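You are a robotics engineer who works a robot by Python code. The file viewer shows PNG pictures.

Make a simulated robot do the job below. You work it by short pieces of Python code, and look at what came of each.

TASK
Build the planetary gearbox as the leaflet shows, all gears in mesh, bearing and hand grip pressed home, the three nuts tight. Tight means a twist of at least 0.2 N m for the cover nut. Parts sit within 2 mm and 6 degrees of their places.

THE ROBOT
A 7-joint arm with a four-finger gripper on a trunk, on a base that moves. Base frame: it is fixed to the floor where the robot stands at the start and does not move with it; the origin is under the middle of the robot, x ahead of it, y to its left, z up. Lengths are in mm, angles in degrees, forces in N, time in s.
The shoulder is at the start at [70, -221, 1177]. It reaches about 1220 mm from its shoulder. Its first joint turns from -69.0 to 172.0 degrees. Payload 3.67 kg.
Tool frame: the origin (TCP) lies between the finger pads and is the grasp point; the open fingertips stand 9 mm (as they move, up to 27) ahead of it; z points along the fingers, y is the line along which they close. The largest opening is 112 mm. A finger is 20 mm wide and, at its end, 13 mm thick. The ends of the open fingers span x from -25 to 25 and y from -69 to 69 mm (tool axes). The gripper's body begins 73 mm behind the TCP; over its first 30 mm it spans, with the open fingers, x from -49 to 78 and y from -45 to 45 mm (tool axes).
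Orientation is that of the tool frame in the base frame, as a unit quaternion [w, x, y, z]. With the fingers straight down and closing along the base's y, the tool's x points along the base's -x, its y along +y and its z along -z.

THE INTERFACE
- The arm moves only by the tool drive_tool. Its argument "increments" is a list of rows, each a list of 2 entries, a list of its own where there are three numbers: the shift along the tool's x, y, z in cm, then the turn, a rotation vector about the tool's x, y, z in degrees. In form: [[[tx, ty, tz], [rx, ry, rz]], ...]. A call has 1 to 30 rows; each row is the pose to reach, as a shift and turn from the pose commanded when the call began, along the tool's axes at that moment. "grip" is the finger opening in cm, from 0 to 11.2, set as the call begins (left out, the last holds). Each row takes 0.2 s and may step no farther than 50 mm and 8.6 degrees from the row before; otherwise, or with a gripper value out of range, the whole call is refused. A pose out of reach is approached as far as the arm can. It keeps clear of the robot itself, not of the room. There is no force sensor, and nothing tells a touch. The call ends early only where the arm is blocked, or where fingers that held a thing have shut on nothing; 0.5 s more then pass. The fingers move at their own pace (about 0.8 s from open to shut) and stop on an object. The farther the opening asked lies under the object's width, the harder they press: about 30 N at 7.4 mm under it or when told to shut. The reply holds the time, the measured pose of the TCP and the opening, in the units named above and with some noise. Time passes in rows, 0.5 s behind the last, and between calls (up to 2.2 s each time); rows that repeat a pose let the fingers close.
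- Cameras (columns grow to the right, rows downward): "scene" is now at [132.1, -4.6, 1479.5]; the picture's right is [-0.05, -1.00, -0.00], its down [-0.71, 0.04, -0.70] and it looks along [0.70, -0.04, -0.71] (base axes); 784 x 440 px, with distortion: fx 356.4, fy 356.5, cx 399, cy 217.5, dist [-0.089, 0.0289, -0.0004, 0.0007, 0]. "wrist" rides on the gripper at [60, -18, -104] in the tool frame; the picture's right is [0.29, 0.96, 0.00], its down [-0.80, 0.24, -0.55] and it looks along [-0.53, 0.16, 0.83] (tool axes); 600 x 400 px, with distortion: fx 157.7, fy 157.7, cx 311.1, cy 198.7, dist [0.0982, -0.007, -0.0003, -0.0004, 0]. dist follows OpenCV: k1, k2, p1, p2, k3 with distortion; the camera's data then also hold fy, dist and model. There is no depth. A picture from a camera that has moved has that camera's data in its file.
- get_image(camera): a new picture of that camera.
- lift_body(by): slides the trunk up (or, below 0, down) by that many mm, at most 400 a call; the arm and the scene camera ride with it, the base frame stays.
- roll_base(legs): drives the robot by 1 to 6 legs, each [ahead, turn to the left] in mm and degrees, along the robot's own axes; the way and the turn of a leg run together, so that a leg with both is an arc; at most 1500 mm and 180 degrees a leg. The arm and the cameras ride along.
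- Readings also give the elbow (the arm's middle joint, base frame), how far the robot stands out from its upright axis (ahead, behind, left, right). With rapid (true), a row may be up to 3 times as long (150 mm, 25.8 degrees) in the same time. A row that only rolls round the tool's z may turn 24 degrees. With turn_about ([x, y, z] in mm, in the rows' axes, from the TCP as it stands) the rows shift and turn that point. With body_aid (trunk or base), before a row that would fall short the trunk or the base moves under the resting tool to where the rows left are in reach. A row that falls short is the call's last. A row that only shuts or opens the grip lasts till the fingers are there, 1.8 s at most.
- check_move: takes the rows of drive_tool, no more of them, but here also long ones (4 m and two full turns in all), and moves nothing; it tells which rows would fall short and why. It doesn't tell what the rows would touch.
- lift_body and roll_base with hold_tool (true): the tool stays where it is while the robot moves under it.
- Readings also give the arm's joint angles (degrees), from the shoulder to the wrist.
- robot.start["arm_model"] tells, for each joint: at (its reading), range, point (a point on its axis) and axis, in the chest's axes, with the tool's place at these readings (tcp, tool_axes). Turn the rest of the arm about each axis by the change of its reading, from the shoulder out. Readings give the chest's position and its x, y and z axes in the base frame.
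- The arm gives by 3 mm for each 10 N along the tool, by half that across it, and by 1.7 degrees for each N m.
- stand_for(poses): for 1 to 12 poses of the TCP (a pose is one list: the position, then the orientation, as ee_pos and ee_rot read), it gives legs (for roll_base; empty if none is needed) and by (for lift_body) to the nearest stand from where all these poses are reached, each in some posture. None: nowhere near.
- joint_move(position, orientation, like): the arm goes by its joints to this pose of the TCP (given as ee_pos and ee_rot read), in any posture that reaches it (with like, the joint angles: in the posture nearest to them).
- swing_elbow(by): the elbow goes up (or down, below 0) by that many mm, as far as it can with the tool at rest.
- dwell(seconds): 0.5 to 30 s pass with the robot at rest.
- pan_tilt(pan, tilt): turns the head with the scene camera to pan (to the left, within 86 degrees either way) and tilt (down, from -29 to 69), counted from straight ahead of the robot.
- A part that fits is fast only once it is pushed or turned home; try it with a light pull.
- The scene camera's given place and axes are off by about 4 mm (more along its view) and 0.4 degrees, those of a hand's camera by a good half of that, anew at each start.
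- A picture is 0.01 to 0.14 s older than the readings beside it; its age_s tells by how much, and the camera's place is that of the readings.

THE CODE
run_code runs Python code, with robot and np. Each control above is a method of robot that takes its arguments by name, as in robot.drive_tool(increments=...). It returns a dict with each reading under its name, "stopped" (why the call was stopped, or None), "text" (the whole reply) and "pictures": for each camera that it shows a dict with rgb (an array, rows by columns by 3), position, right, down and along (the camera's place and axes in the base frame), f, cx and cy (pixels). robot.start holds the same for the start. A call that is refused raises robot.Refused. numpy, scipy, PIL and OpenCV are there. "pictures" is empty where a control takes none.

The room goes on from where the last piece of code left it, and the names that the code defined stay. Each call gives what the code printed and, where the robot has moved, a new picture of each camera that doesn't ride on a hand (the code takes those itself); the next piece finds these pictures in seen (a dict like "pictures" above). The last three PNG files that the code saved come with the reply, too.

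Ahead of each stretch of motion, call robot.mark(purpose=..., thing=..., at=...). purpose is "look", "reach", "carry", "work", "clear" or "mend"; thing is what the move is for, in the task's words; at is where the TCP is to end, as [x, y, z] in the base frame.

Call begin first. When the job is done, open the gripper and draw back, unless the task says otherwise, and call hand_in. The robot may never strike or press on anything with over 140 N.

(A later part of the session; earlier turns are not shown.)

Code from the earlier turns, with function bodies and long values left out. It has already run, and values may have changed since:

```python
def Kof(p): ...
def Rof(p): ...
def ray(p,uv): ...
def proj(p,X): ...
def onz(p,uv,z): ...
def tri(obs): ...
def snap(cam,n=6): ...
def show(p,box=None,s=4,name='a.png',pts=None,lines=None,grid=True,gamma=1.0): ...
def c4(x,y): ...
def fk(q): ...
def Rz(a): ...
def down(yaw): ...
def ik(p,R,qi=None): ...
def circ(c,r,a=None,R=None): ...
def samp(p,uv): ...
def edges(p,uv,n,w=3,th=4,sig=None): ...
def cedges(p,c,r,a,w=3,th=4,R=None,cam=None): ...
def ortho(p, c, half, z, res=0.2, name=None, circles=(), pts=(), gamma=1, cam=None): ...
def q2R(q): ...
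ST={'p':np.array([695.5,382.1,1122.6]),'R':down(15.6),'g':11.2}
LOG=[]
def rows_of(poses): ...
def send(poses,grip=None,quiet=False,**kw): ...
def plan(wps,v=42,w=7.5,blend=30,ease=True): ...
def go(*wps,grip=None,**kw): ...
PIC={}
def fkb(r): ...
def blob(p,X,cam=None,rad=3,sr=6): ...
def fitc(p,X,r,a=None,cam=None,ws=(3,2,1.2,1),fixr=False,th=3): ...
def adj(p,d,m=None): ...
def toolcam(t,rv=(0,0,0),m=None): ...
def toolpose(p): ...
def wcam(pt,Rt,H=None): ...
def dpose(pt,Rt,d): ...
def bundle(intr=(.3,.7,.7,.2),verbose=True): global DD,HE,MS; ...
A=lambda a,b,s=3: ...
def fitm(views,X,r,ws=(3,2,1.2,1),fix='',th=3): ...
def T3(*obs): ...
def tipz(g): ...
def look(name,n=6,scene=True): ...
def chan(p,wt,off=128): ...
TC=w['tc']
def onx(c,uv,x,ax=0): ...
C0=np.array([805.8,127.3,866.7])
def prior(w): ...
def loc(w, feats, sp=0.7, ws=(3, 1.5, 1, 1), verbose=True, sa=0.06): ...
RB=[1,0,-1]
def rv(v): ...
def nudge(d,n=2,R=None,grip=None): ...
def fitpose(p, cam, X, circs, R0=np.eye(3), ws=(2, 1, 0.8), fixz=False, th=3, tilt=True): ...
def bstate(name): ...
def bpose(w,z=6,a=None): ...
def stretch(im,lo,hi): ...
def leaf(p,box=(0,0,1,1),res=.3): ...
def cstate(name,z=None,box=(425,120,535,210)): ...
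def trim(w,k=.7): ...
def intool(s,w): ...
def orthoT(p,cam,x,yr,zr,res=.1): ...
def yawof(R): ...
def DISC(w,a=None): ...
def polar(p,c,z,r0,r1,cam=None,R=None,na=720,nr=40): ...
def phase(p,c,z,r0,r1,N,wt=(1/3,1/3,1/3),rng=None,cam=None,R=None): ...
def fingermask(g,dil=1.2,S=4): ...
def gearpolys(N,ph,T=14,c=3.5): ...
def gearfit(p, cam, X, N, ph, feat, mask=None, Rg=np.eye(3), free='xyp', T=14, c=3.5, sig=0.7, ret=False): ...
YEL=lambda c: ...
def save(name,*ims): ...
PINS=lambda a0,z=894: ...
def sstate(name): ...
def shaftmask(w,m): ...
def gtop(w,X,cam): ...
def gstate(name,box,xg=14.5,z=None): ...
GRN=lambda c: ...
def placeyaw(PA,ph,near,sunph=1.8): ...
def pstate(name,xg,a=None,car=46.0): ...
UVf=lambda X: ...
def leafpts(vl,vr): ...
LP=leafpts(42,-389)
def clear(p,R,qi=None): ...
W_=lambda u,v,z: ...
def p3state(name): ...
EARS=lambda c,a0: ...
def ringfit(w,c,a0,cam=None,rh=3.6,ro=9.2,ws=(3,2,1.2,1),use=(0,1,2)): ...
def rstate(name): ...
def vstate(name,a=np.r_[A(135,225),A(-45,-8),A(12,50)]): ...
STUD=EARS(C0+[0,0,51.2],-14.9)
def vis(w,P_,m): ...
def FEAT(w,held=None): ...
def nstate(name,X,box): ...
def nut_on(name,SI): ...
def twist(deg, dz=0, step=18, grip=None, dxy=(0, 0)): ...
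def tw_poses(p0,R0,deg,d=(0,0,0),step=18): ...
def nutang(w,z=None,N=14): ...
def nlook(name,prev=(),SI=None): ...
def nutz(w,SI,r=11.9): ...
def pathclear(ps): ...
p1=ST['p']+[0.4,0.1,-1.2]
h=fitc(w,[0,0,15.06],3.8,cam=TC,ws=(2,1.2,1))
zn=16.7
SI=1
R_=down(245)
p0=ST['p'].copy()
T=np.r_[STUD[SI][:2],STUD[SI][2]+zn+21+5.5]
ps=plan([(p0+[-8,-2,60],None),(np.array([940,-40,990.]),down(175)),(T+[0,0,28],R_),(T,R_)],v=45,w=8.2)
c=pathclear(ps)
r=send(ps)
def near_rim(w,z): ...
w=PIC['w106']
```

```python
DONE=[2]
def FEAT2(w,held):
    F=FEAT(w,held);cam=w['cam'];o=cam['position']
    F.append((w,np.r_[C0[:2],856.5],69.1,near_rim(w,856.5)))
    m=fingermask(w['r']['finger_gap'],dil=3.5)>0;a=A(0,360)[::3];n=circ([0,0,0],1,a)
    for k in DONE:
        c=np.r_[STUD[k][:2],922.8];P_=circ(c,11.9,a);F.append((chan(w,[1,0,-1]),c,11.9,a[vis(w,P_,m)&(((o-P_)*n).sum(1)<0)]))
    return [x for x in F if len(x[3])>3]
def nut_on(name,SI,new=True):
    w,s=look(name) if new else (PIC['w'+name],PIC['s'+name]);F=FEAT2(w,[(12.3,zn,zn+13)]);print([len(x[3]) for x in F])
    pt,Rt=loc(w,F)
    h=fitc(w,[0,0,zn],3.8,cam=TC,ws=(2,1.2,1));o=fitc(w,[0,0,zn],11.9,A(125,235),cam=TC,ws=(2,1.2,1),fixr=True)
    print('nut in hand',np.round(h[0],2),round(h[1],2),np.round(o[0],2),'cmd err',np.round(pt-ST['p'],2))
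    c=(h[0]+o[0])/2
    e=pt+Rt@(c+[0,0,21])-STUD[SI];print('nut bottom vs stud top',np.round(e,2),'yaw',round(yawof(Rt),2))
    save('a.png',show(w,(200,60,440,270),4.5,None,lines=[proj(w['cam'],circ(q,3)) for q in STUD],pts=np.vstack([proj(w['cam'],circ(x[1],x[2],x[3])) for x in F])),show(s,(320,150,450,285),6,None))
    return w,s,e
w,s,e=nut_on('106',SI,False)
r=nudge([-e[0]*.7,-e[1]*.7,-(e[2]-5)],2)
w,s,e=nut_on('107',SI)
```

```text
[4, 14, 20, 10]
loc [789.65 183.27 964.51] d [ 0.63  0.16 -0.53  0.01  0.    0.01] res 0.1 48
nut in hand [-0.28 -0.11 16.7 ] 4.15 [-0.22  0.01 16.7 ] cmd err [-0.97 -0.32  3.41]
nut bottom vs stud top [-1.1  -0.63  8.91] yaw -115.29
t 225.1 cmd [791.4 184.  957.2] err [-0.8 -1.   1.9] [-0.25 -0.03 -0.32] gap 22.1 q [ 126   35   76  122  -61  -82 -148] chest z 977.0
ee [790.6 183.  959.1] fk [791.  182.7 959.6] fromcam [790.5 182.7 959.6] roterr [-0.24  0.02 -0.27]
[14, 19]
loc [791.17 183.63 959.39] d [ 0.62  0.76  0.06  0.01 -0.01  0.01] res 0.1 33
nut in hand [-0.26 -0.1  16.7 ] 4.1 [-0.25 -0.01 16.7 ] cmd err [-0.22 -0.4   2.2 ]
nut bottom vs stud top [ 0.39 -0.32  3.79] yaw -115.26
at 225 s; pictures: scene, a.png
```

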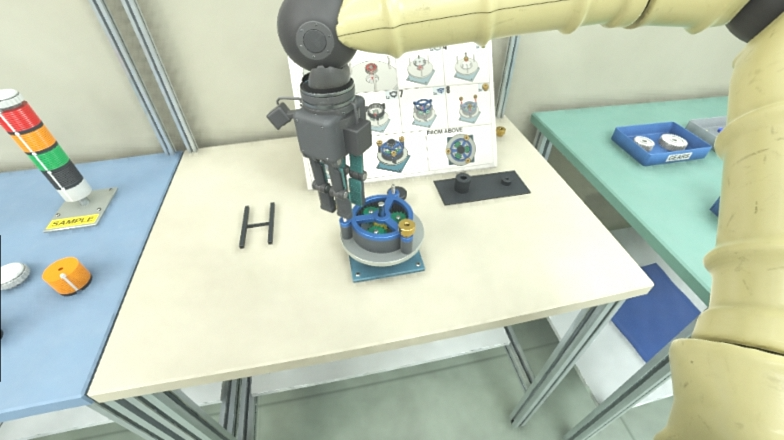

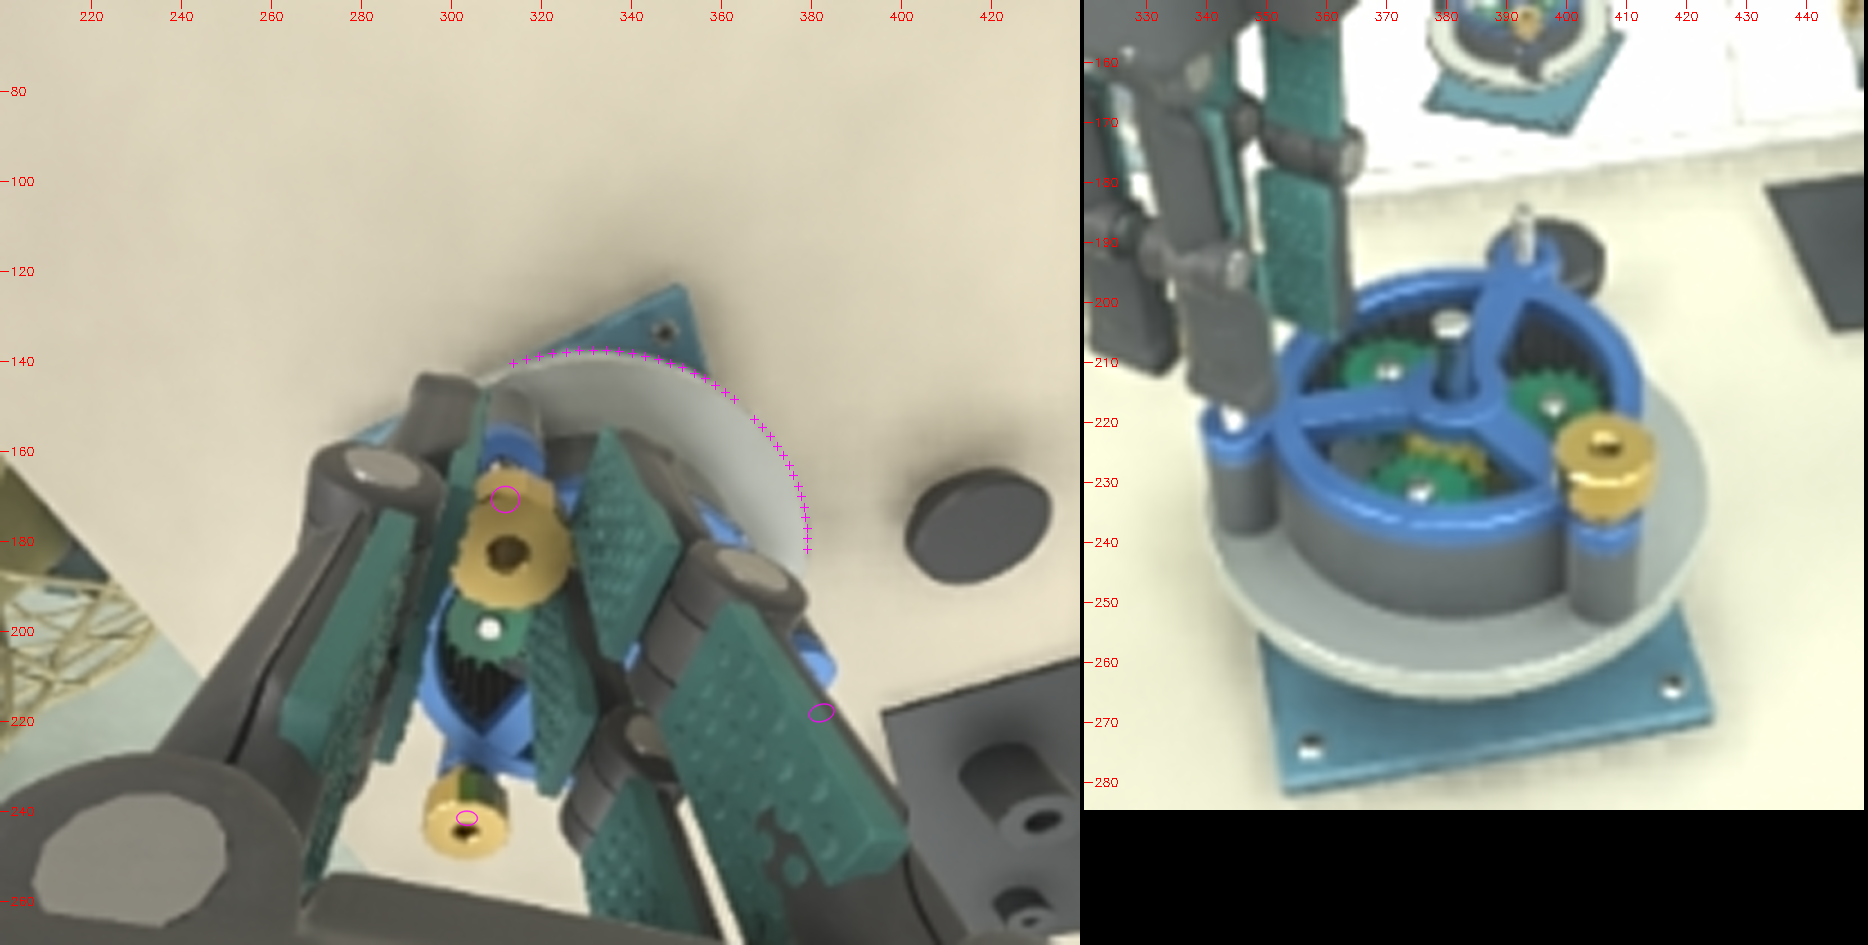

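```python
r=nudge([-.2,.3,-8],3)
w,s,e=nut_on('108',SI)
if e[2]<-2.5:
    r=nudge([0,0,-11.5-e[2]-2.2],3)
    w,s,e=nut_on('109',SI)
```

```text
t 226.2 cmd [791.2 184.3 949.2] err [-1.7 -0.3  1.9] [-0.25 -0.03 -0.32] gap 22.1 q [ 126   35   75  122  -62  -81 -148] chest z 977.0
ee [789.5 184.  951.1] fk [790.4 184.  950. ] fromcam [790.3 185.3 948.8] roterr [-0.19  0.09 -0.3 ]
[5, 12, 19]
loc [790.57 184.68 949.79] d [ 0.65  0.06 -0.17  0.   -0.01  0.  ] res 0.1 36
nut in hand [-0.23 -0.17 16.7 ] 3.97 [-0.16  0.04 16.7 ] cmd err [-0.62  0.36  0.6 ]
nut bottom vs stud top [-0.24  0.82 -5.81] yaw -115.3
t 227.0 cmd [791.2 184.3 941.3] err [-1.5 -0.2  3.5] [-0.22  0.13 -0.32] gap 22.1 q [ 125   35   75  122  -62  -81 -148] chest z 978.3
ee [789.7 184.1 944.8] fk [790.  184.1 945.7] fromcam [789.1 184.6 943.8] roterr [-0.17  0.11 -0.35]
[7, 13, 20]
loc [790.49 184.54 944.47] d [ 1.07  0.19  0.17  0.   -0.01  0.01] res 0.11 40
nut in hand [-0.24 -0.08 16.7 ] 4.04 [-0.25  0.02 16.7 ] cmd err [-0.69  0.21  3.17]
nut bottom vs stud top [ -0.32   0.63 -11.13] yaw -115.34
at 227 s; pictures: scene, a.png
```

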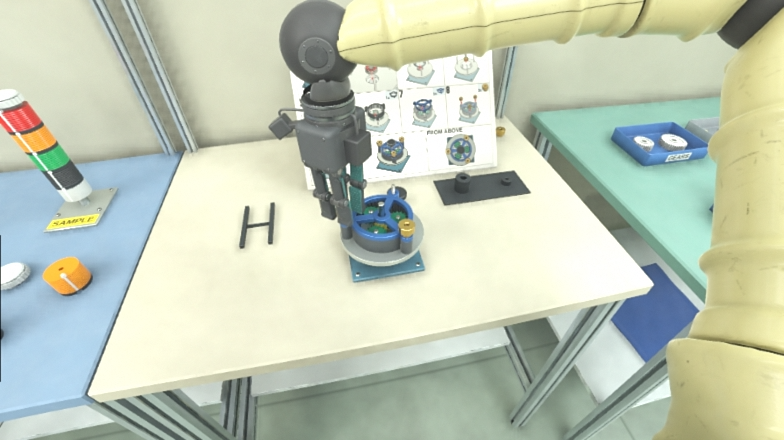

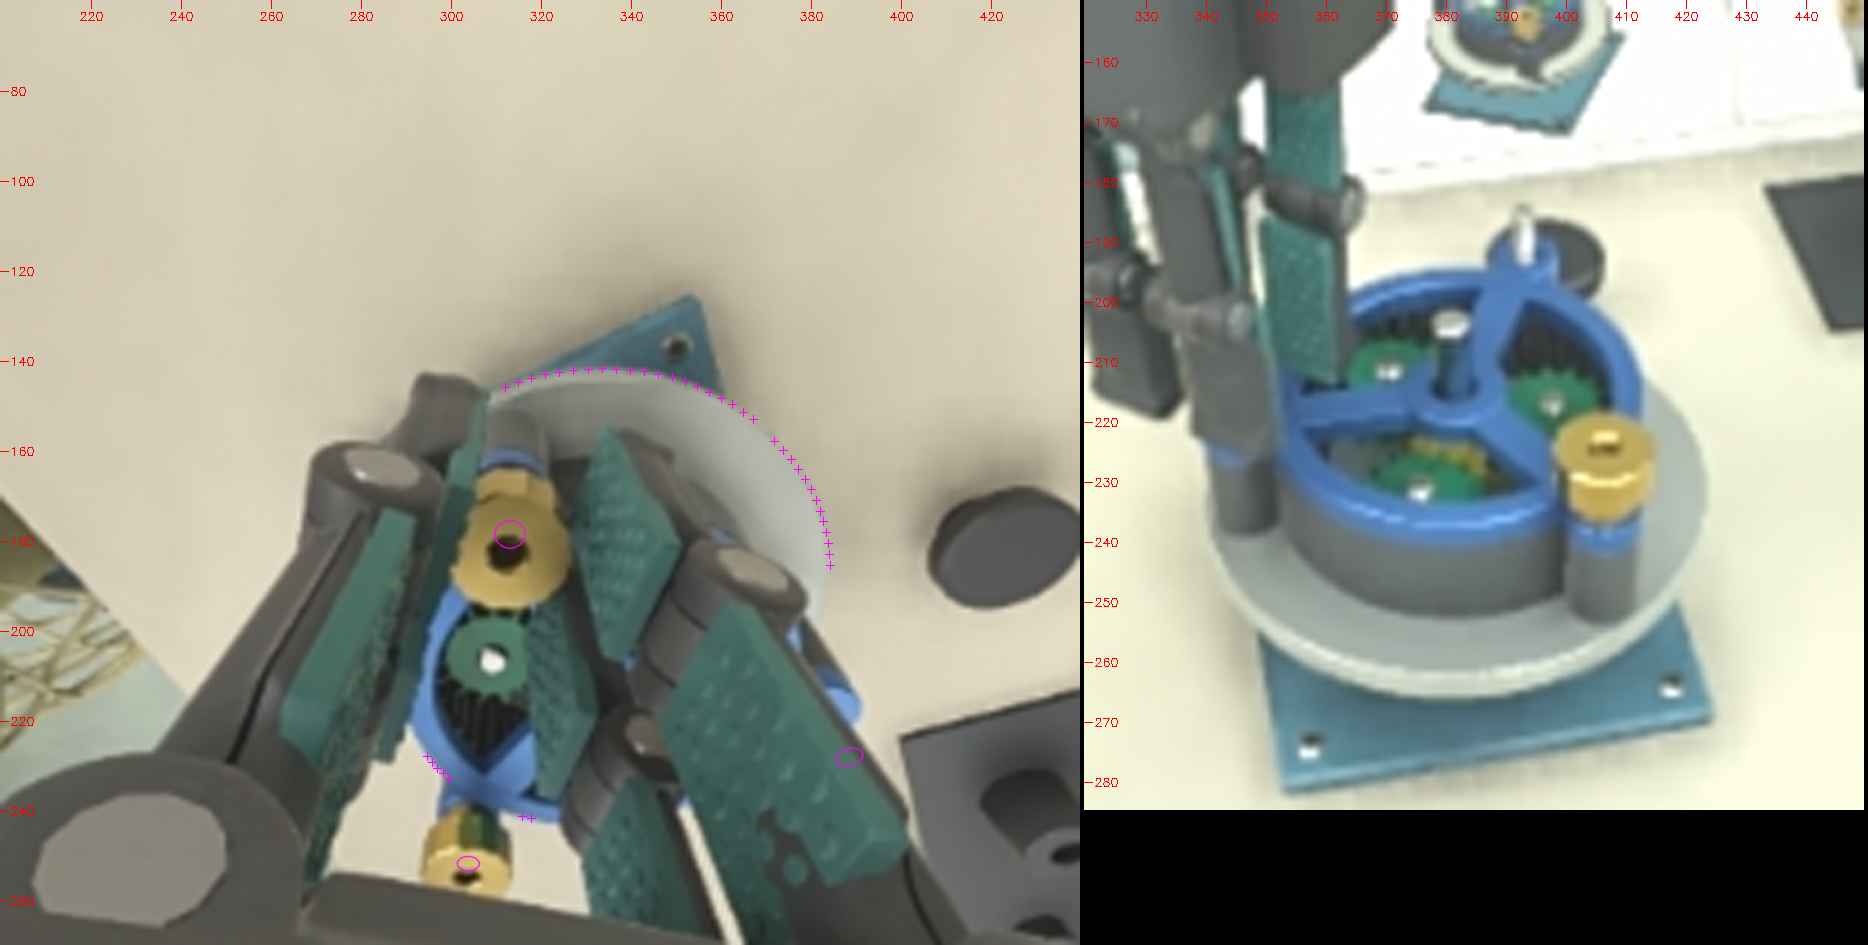

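```python
def nlook(name,prev=()):
    w,s=look(name);F=FEAT2(w,[(12.3,zn,zn+13)])
    if F and sum(len(x[3]) for x in F)>15: pt,Rt=loc(w,F);print('cmd err',np.round(pt-ST['p'],2))
    save('b.png',*[show(PIC['w'+k],(290,155,335,205),13,None,gamma=.8) for k in list(prev)+[name]])
    return w,s
def unwind(deg,dz):
    return send([(ST['p'].copy(),ST['R'].copy())]+tw_poses(ST['p'],ST['R'],-deg,(0,0,dz),22),grip=33)
def stroke(deg,dz,step=20):
    return send([(ST['p'].copy(),ST['R'].copy())]+tw_poses(ST['p'],ST['R'],deg,(0,0,dz),step),grip=12)
robot.mark(purpose='work',thing='cover nut',at=[790.9,184,940])
SK=334.3
r=twist(SK,dz=-.5,step=20,dxy=(-.3,-.3));print(r['joints allow a turn about the tool\'s z of'],r['elbow'])
w,s=nlook('110',['109'])
assert LOG[-1][4][2]<.6
r=unwind(SK,1.5)
w,s=nlook('111',['109','110']);print(nutz(w,SI))
save('a.png',show(w,(200,60,440,270),4.5,None),show(s,(320,150,450,285),6,None))
```

```text
t 231.0 cmd [790.9 184.  940.8] err [-1.  -0.4  4.2] [-0.16  0.16 -0.05] gap 22.1 q [170  -8  20 122   6 -46 122] chest z 978.0
[50.0, -360.0] [483.3, -17.2, 1479.0]
ee [789.9 183.6 945. ] fk [789.4 183.8 945.3] fromcam [789.7 183.9 943.8] roterr [-0.05  0.18 -0.07]
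t 235.3 cmd [790.9 184.  942.3] err [ 0.4 -1.3  1.6] [ 0.    0.   -0.07] gap 33.0 q [ 123   35   77  122  -64  -82 -147] chest z 978.1
ee [791.3 182.7 943.9] fk [790.6 183.7 944.7] fromcam [791.4 184.  943.5] roterr [ 0.03 -0.12 -0.07]
loc [791.4  184.62 942.89] d [ 0.07  1.27 -0.84  0.02 -0.    0.  ] res 0.11 58
cmd err [0.52 0.59 0.59]
(np.float64(926.41), array([ 0.  , 11.95,  0.45,  0.47]))
at 235 s; pictures: scene, b.png, a.png
```

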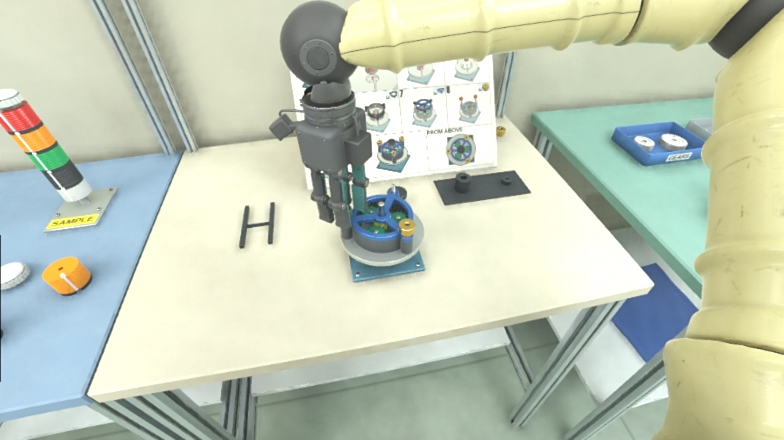

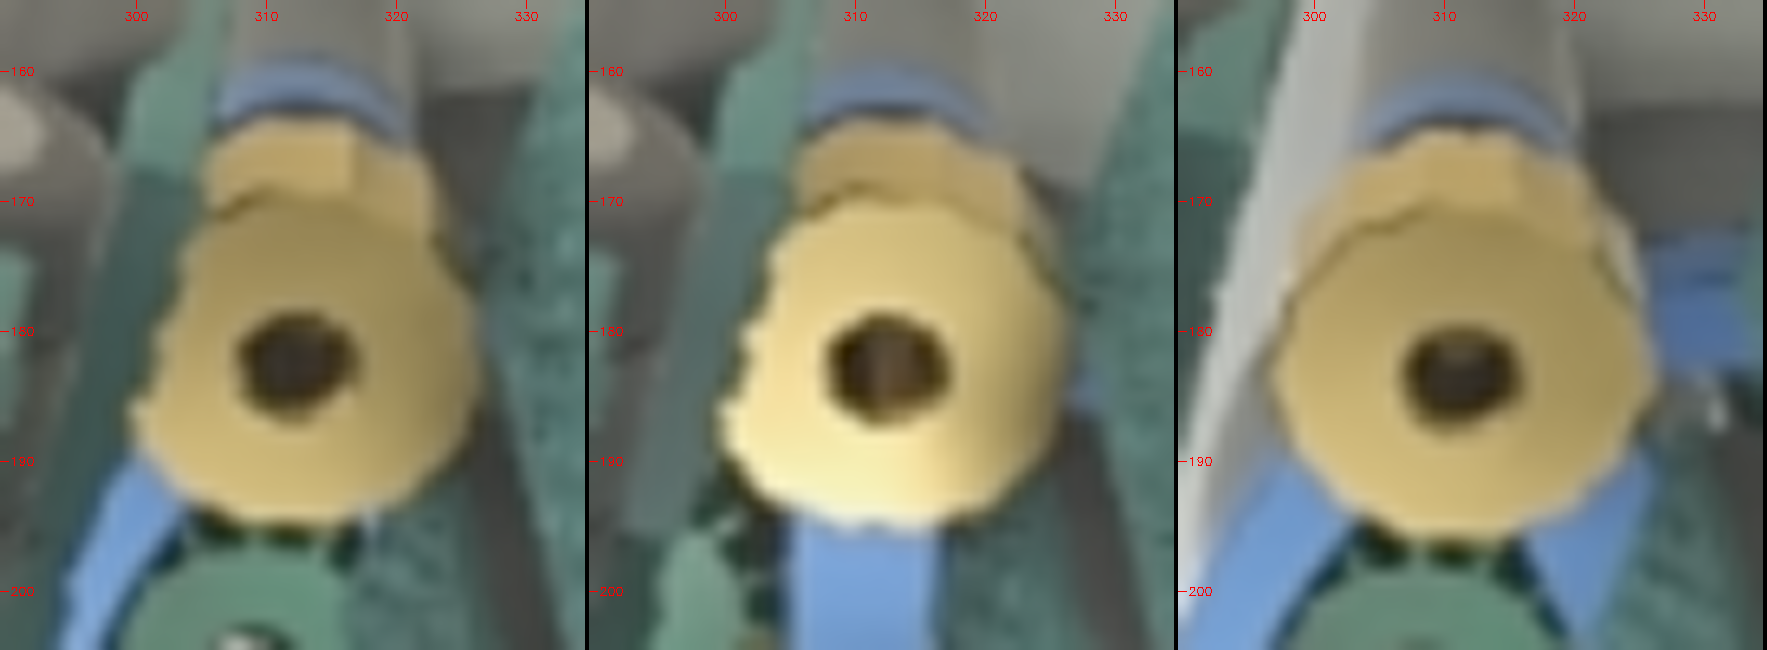

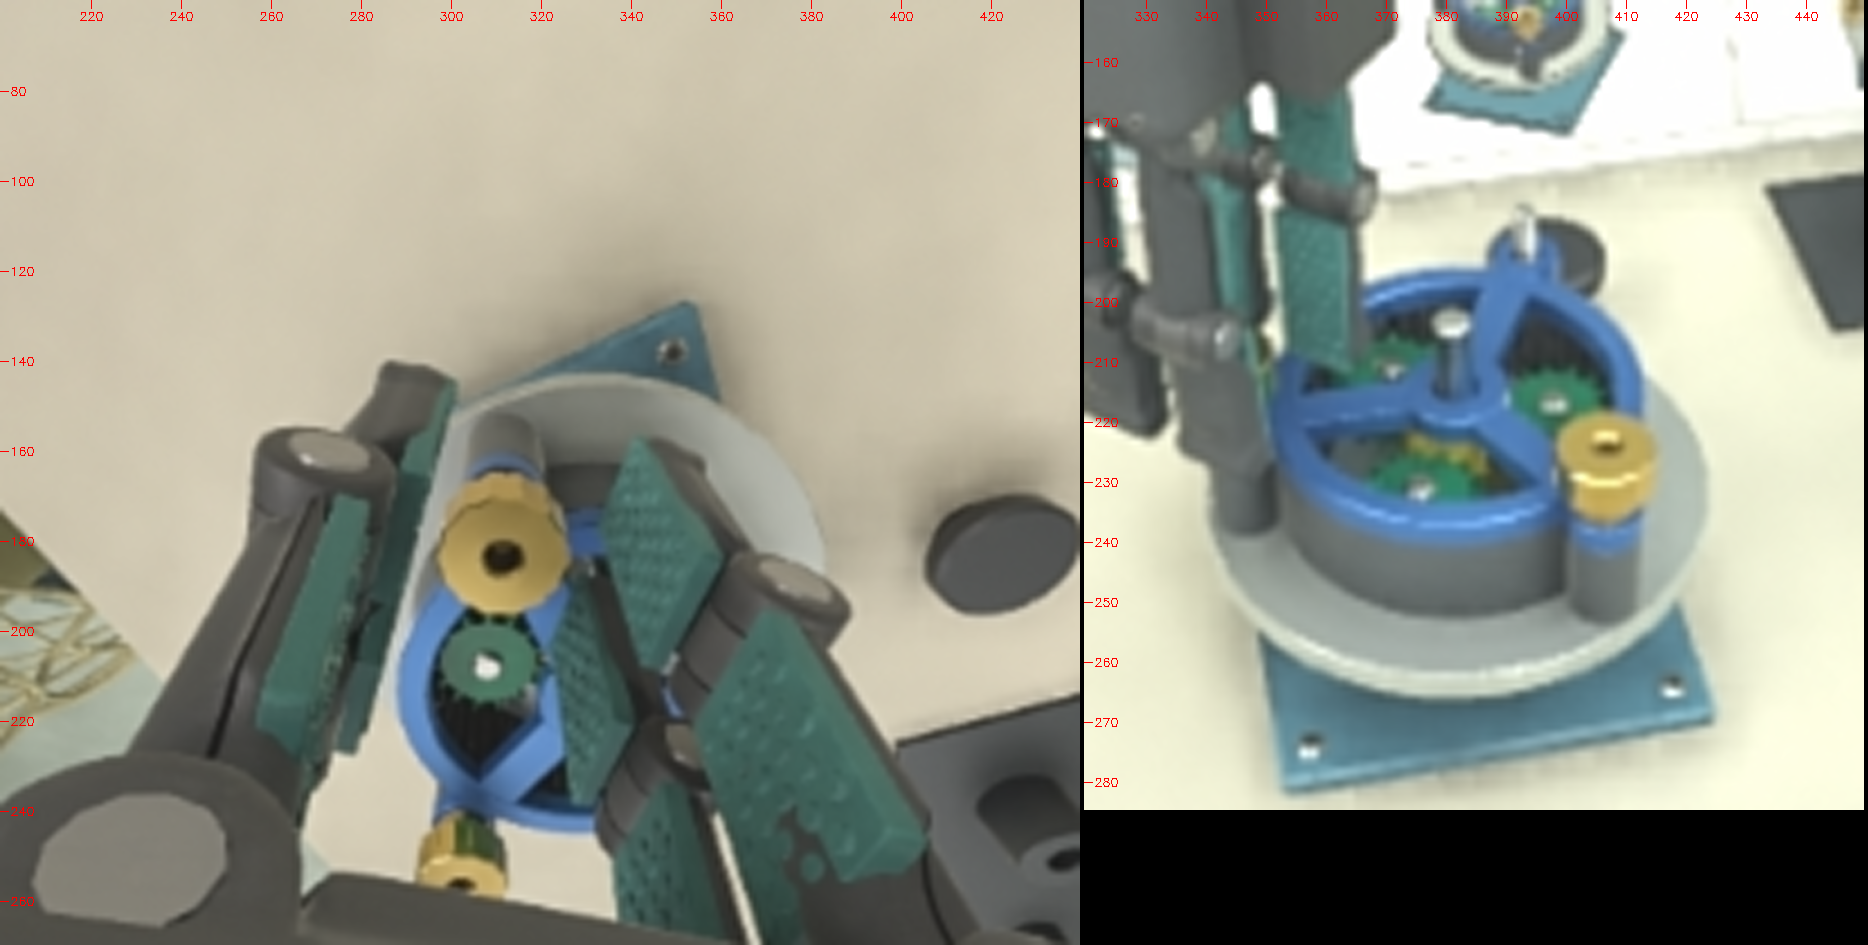

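```python
k=112
for i in range(2):
    r=stroke(SK,-1.8)
    w,s=nlook(str(k),[]);k+=1
    assert LOG[-1][4][2]<.6
    r=unwind(SK,0.7)
    w,s=nlook(str(k),['111',str(k-1)]);print(nutz(w,SI));k+=1
save('a.png',show(w,(200,60,440,270),4.5,None),show(s,(320,150,450,285),6,None))
```

```text
t 239.9 cmd [790.9 184.  940.5] err [-0.9 -0.2  1.9] [-0.    0.32 -0.21] gap 22.2 q [169  -7  20 122   4 -46 124] chest z 977.5
ee [790.  183.8 942.4] fk [789.8 183.9 943.1] fromcam [790.6 184.3 942.6] roterr [ 0.01  0.36 -0.25]
t 244.2 cmd [790.9 184.  941.2] err [ 0.  -1.2  0.8] [ 0.12 -0.19  0.09] gap 33.3 q [ 122   35   78  122  -64  -83 -147] chest z 978.3
ee [790.9 182.8 942. ] fk [790.3 183.7 943.5] fromcam [791.5 184.9 942.4] roterr [ 0.04 -0.22  0.03]
loc [791.21 183.81 942.24] d [ 0.03 -0.04  0.03  0.   -0.    0.  ] res 0.1 57
cmd err [ 0.32 -0.21  1.04]
(np.float64(924.83), array([ 0.  , 12.04,  0.64,  0.62]))
t 248.6 cmd [790.9 184.  939.4] err [-1.6 -0.   0.6] [ 0.24  0.24 -0.54] gap 22.6 q [169  -6  21 122   3 -45 125] chest z 978.3
ee [789.3 184.  940. ] fk [789.7 184.3 942.6] fromcam [789.6 183.4 940.9] roterr [ 0.19  0.21 -0.64]
t 252.9 cmd [790.9 184.  940.1] err [-0.2  1.4 -0.1] [-0.39 -0.25  0.09] gap 33.4 q [ 122   35   78  122  -64  -83 -147] chest z 977.2
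ee [790.7 185.4 940. ] fk [789.4 184.2 940.2] fromcam [790.1 185.  940. ] roterr [-0.42 -0.2  -0.  ]
loc [791.53 185.29 939.78] d [ 1.14  0.1  -0.24  0.01 -0.01  0.01] res 0.1 55
cmd err [ 0.65  1.26 -0.32]
(np.float64(923.72), array([ 0.  , 12.05,  0.65,  0.52]))
at 253 s; pictures: scene, b.png, a.png
```

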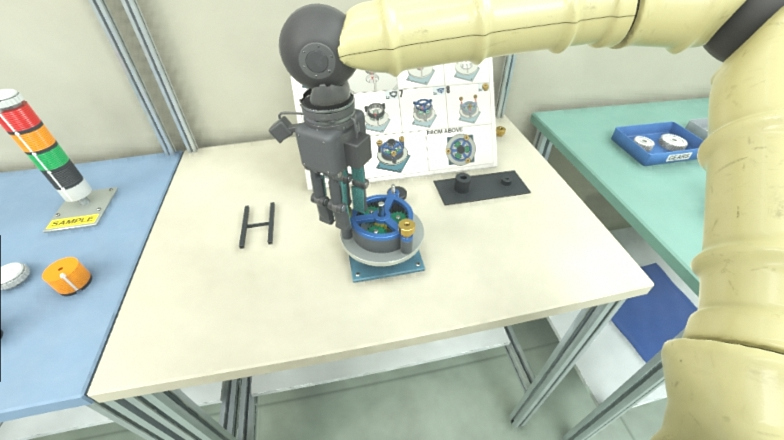

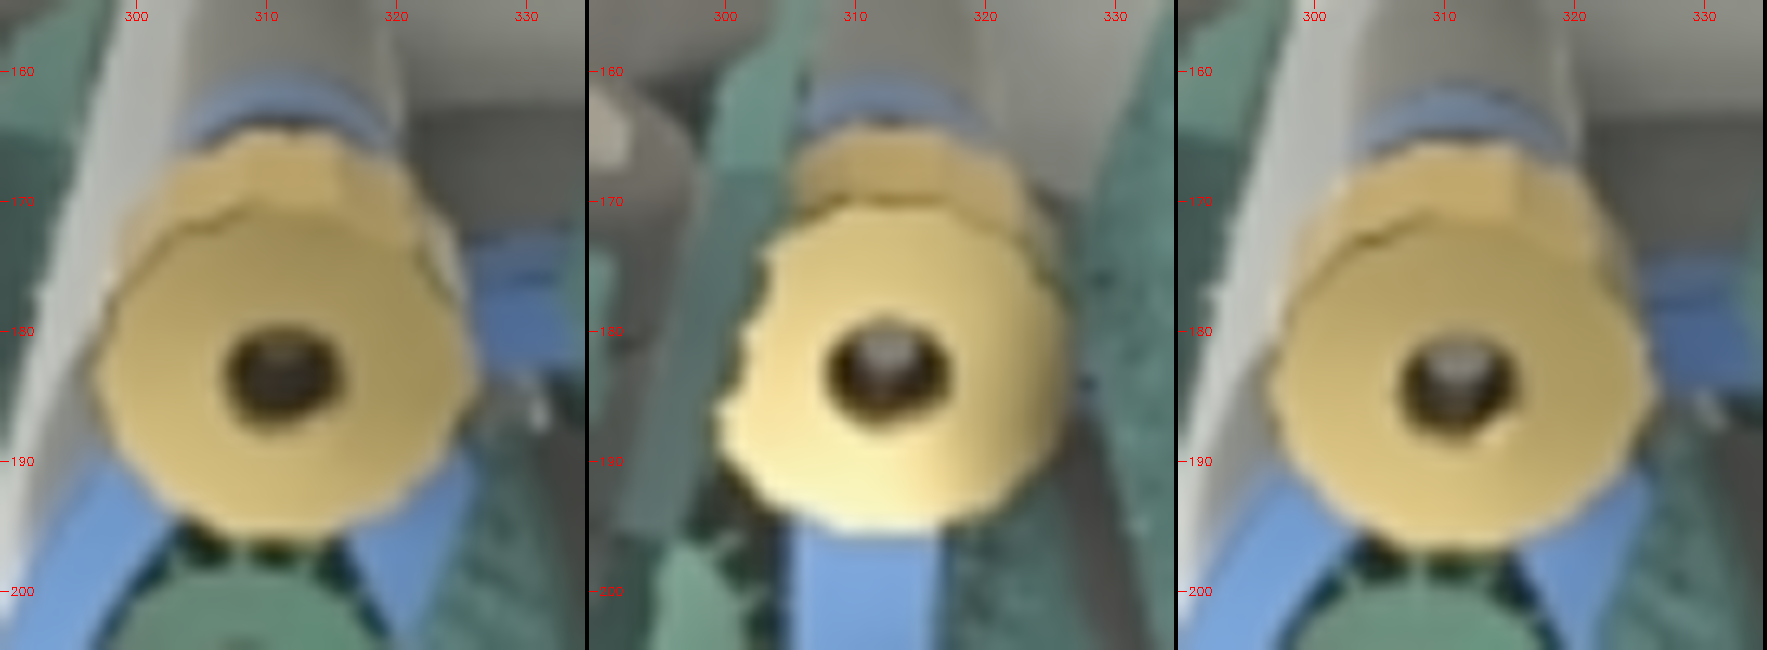

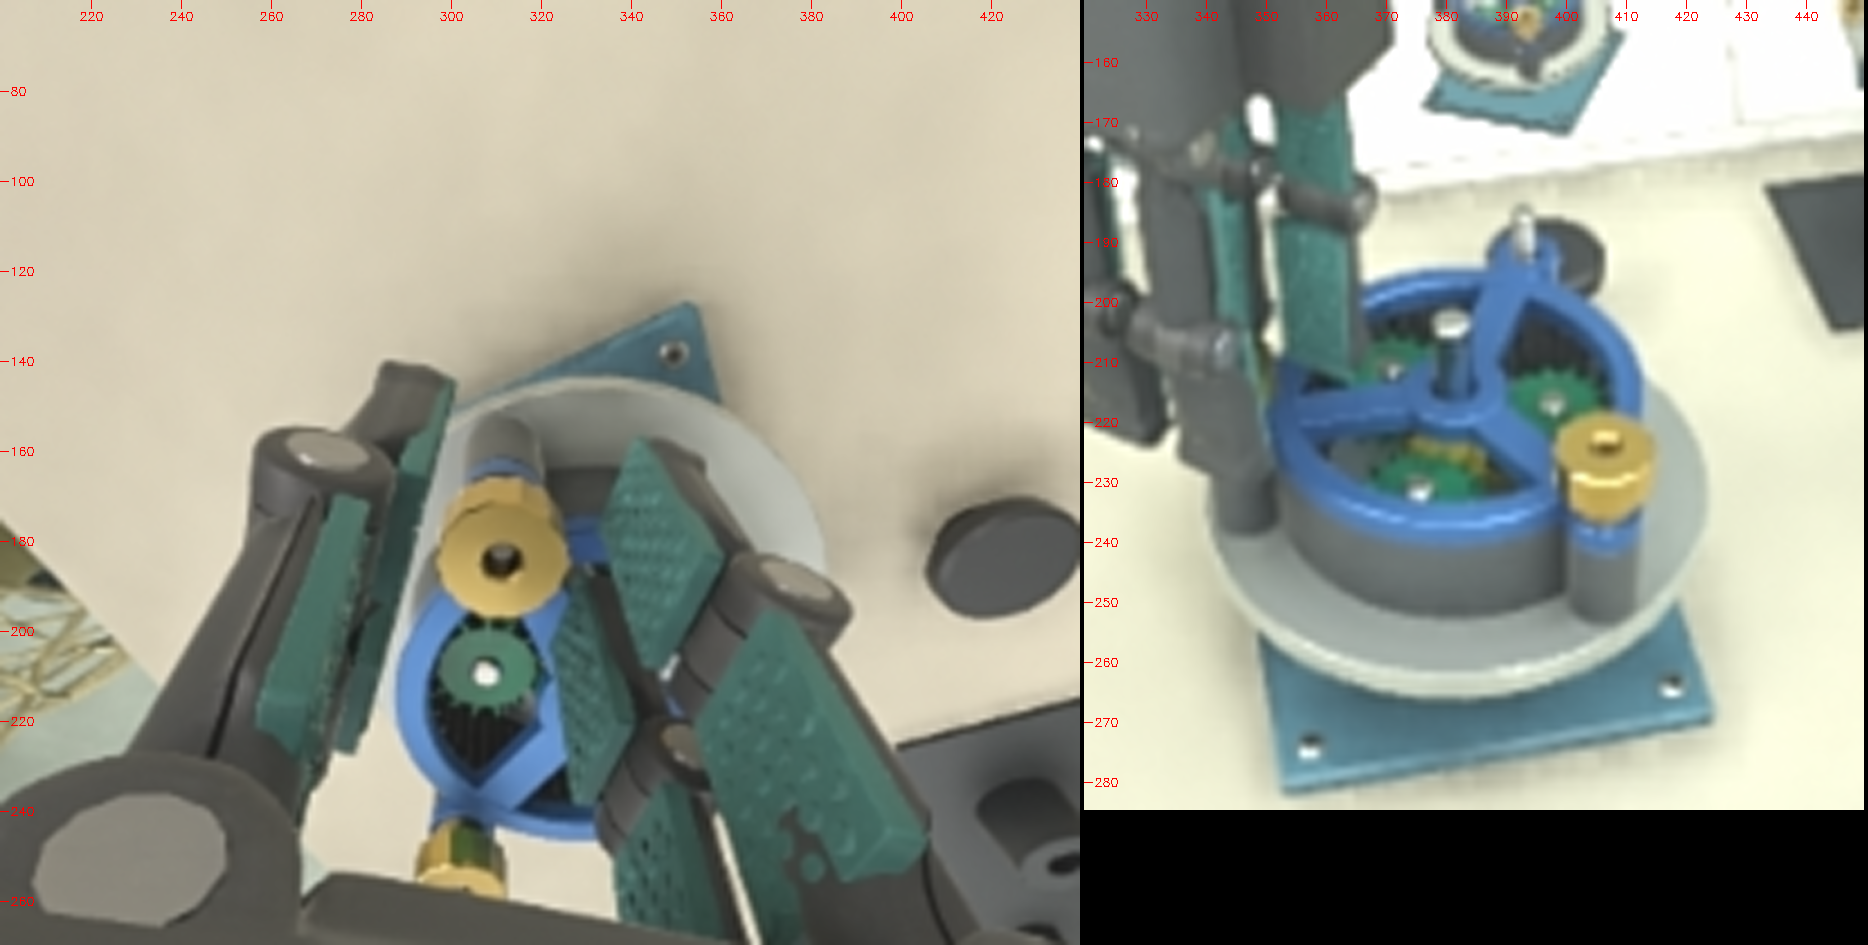

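```python
r=stroke(244,-.9)
w,s=nlook('116',['115'])
if LOG[-1][4][2]<.5:
    r=twist(90.3,dz=-.3,step=18)
    w,s=nlook('117',['115','116'])
print(r['joints allow a turn about the tool\'s z of'])
```

```text
t 256.5 cmd [790.9 184.  939.2] err [-2.3 -1.2 -0.5] [ 0.46  0.35 -0.43] gap 22.3 q [158  14  36 123 -30 -51  67] chest z 977.0
ee [788.6 182.8 938.7] fk [788.4 183.8 939.8] fromcam [788.5 183.6 938.8] roterr [ 0.45  0.37 -0.4 ]
loc [790.02 183.62 937.02] d [ 1.45  0.4  -1.71  0.01 -0.01  0.01] res 0.17 96
cmd err [-0.86 -0.41 -2.18]
t 258.2 cmd [790.9 184.  938.9] err [-1.3  0.3 -0.1] [ 0.24  0.24 -0.38] gap 22.3 q [168  -6  21 123   2 -45 126] chest z 977.3
ee [789.6 184.3 938.8] fk [789.2 184.4 939.1] fromcam [790.  184.3 939.1] roterr [ 0.24  0.22 -0.46]
[50.0, -360.0]
at 258 s; pictures: scene, b.png
```

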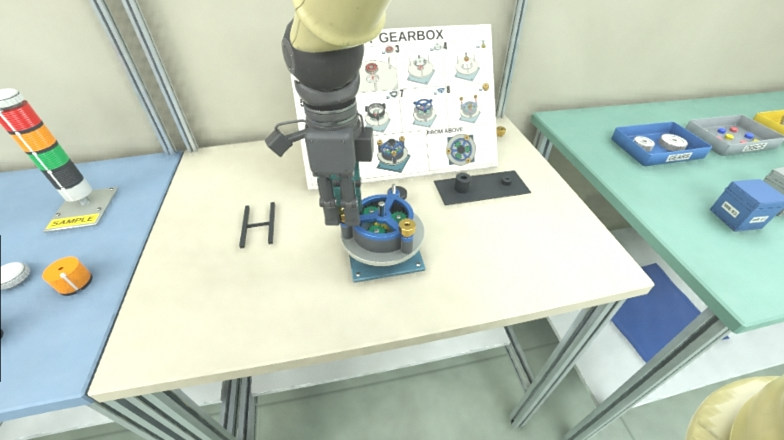

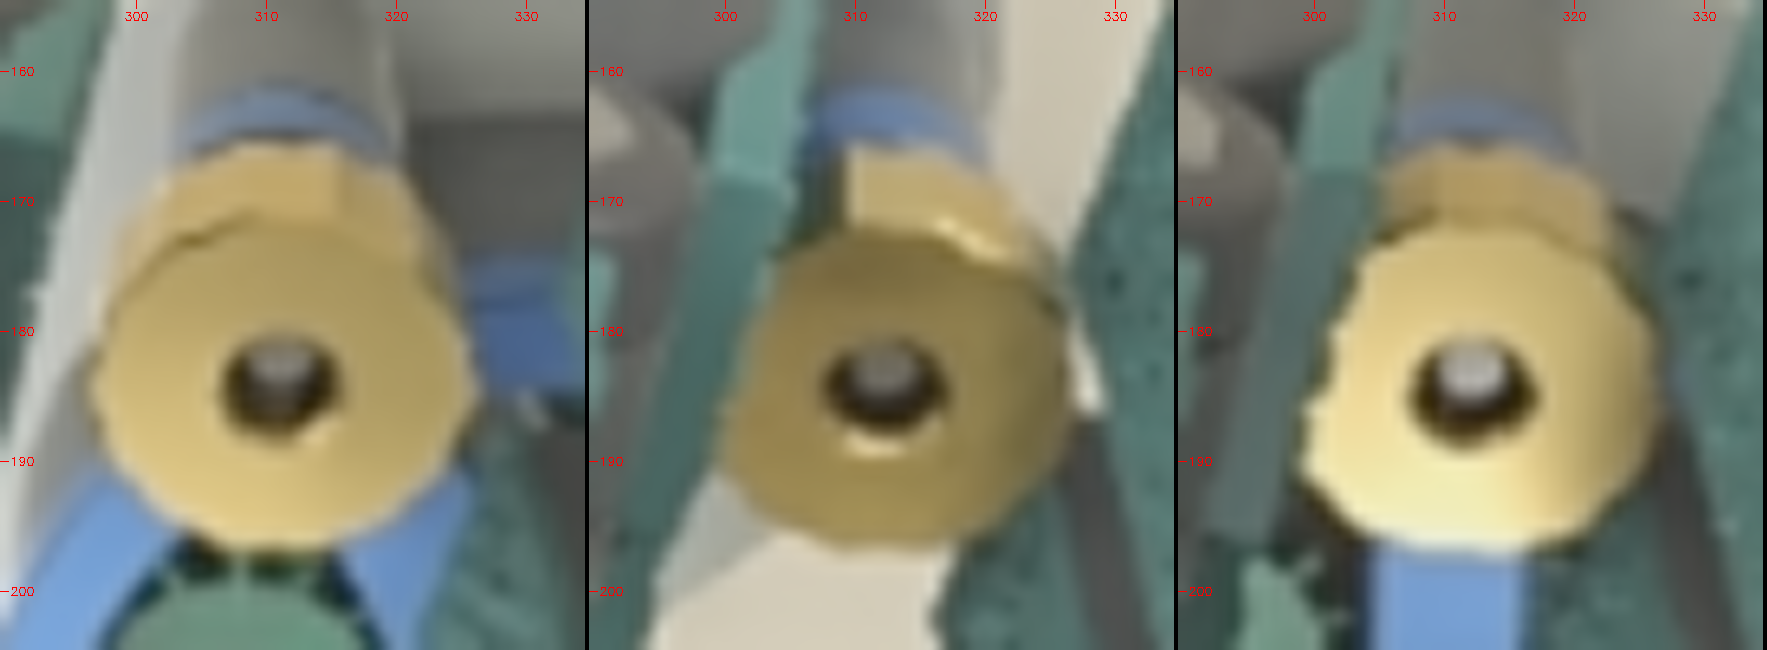

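```python
r=unwind(257.1,0.0)
w,s=nlook('118',['117']);print(nutz(w,SI))
r=stroke(141,-.5,16)
w,s=nlook('119',['117','118'])
print(r['joints allow a turn about the tool\'s z of'])
```

```text
t 261.6 cmd [790.9 184.  938.9] err [-1.1  0.5  0.2] [-0.11  0.01  0.03] gap 33.1 q [131  33  67 122 -59 -75 -74] chest z 977.1
ee [789.8 184.5 939.1] fk [790.6 184.1 938.1] fromcam [790.5 185.5 939.5] roterr [-0.23  0.08  0.05]
loc [791.03 184.59 938.12] d [ 0.87 -0.4  -1.18  0.04 -0.02  0.02] res 0.24 100
cmd err [ 0.15  0.56 -0.78]
(np.float64(925.52), array([ 0.  , 11.21,  0.66,  0.69]))
t 264.6 cmd [790.9 184.  938.4] err [-1.4 -0.2  1.7] [0.06 0.25 0.97] gap 22.2 q [153  19  42 123 -39 -55  48] chest z 977.1
ee [789.5 183.8 940.1] fk [789.8 183.3 938.8] fromcam [789.7 183.8 939.9] roterr [0.05 0.25 0.91]
loc [790.23 183.47 937.96] d [ 0.64 -0.31 -2.06  0.01  0.01  0.01] res 0.18 106
cmd err [-0.66 -0.55 -0.44]
[160.0, -250.0]
at 265 s; pictures: scene, b.png
```

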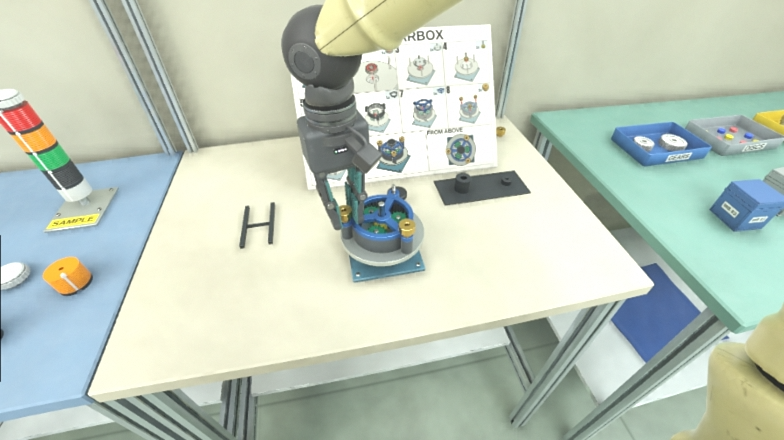

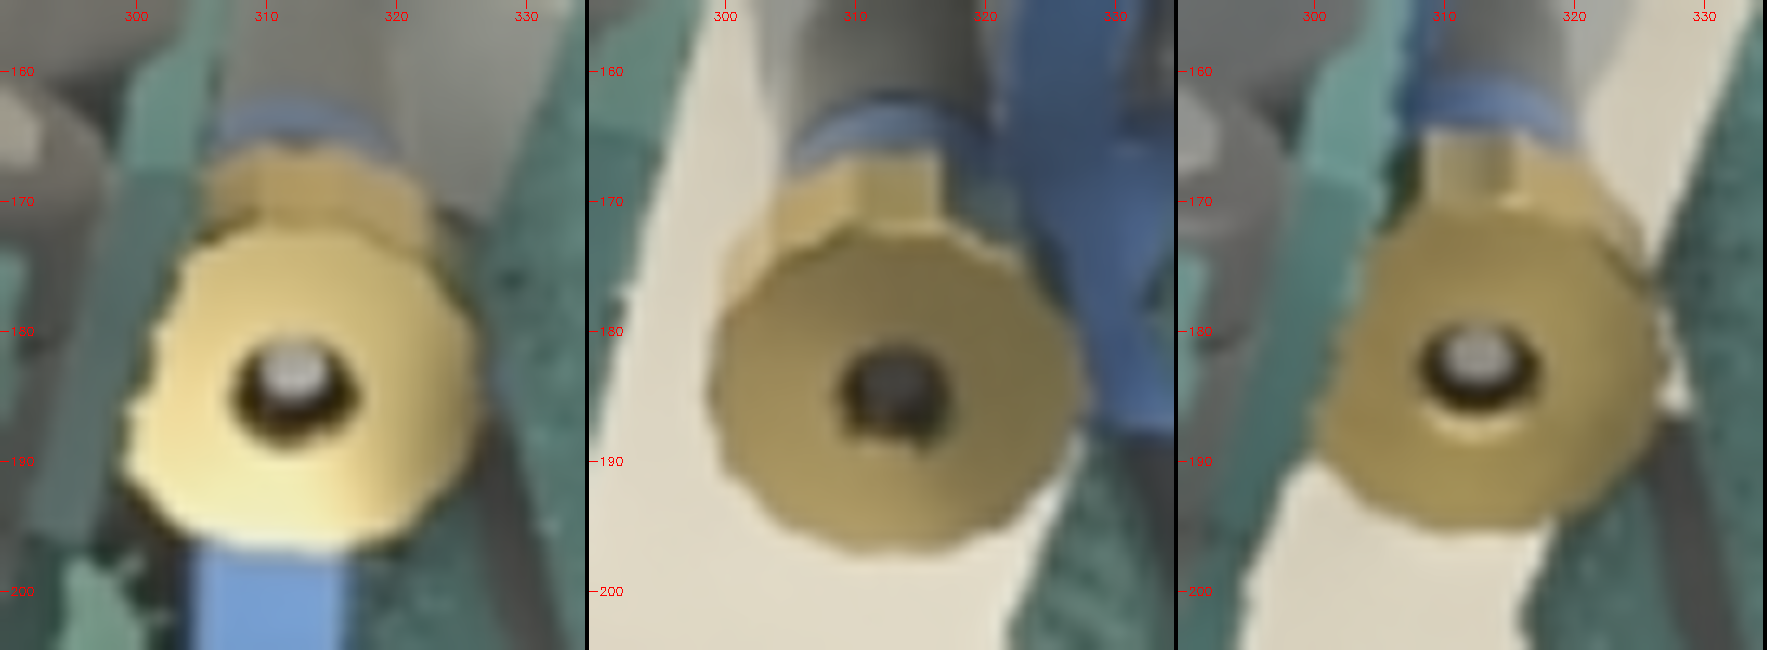

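```python
r=twist(14,step=6)
w,s=nlook('120',['118','119'])
```

```text
t 265.8 cmd [790.9 184.  938.4] err [-1.5 -0.3  1.7] [0.11 0.01 0.98] gap 22.4 q [155  17  40 123 -36 -53  59] chest z 976.3
ee [789.4 183.7 940.1] fk [788.6 183.6 938.8] fromcam [789.4 183.3 938.7] roterr [0.16 0.02 0.95]
loc [789.79 183.39 937.78] d [ 0.41 -0.12 -1.61  0.02  0.01 -0.  ] res 0.19 102
cmd err [-1.09 -0.64 -0.62]
at 266 s; pictures: scene, b.png
```

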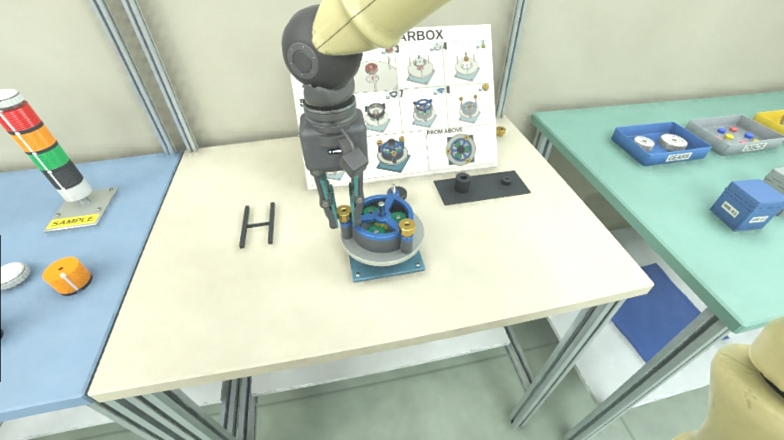

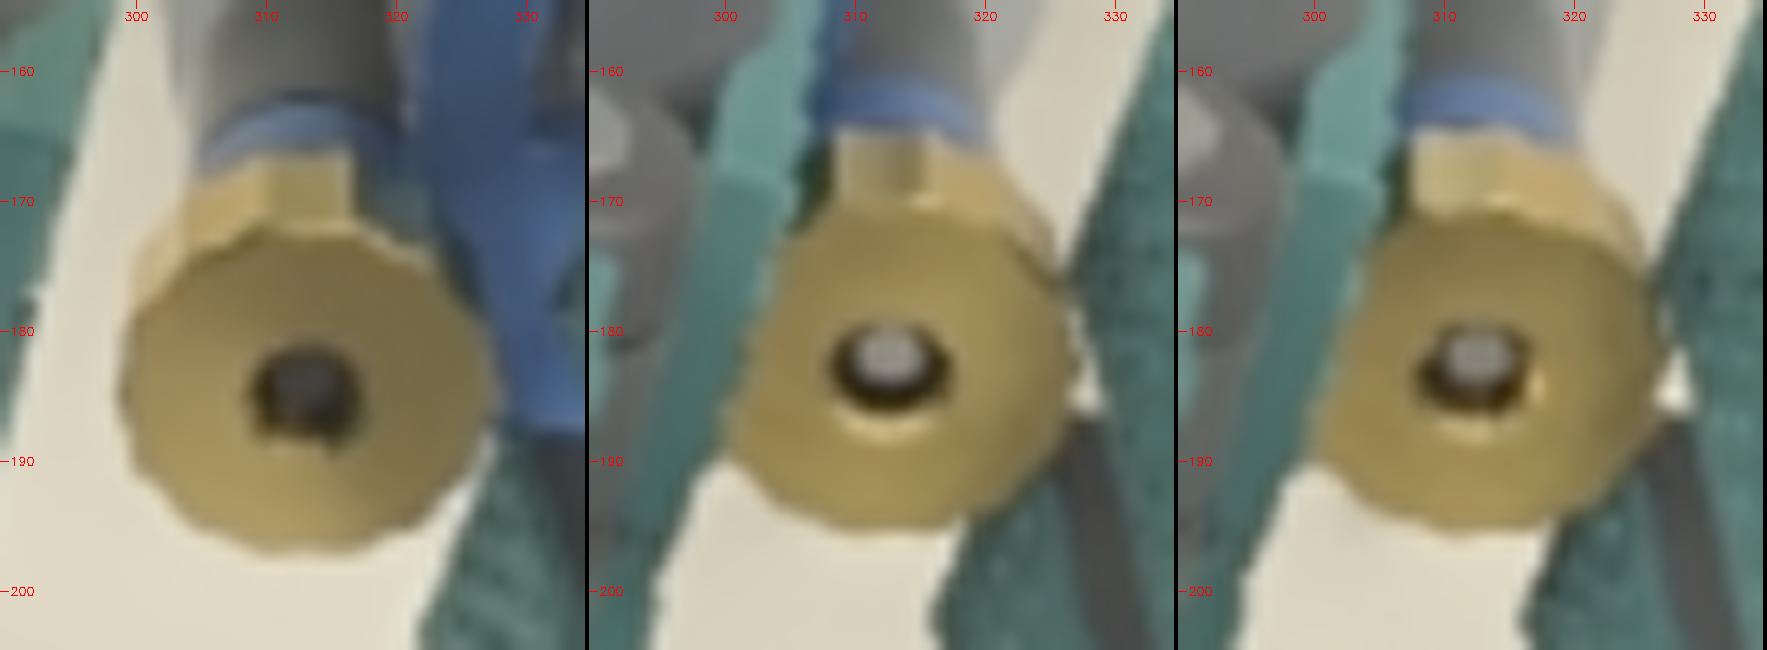

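```python
DONE=[2,1]
w=PIC['w103'];s=PIC['s120']
def plane(cam,a,b):
    o=cam['position'];n=np.cross(onz(cam,a,800)-o,onz(cam,b,800)-o);n/=np.linalg.norm(n);return n,n@o
save('a.png',show(w,(255,205,315,265),12,None),show(s,(470,10,540,180),6,None))
n1,d1=plane(w['cam'],(301,221),(268,251.5));n2,d2=plane(s['cam'],(497.3,165.5),(492,24.5))
for z in(820,900,1000,1084):
    X=np.linalg.solve(np.array([n1,n2,[0,0,1]]),[d1,d2,z]);print(np.round(UVf(X),1))
print(np.round(UVf(LP[0])),np.round(UVf(LP[-1])),len(LP))
```

```text
[1003.1 -384.8  820. ]
[1048.5 -385.6  900. ]
[1105.2 -386.6 1000. ]
[1152.8 -387.5 1084. ]
[1005. -389.  818.] [1165.   42. 1084.] 2400
at 266 s; pictures: a.png
```

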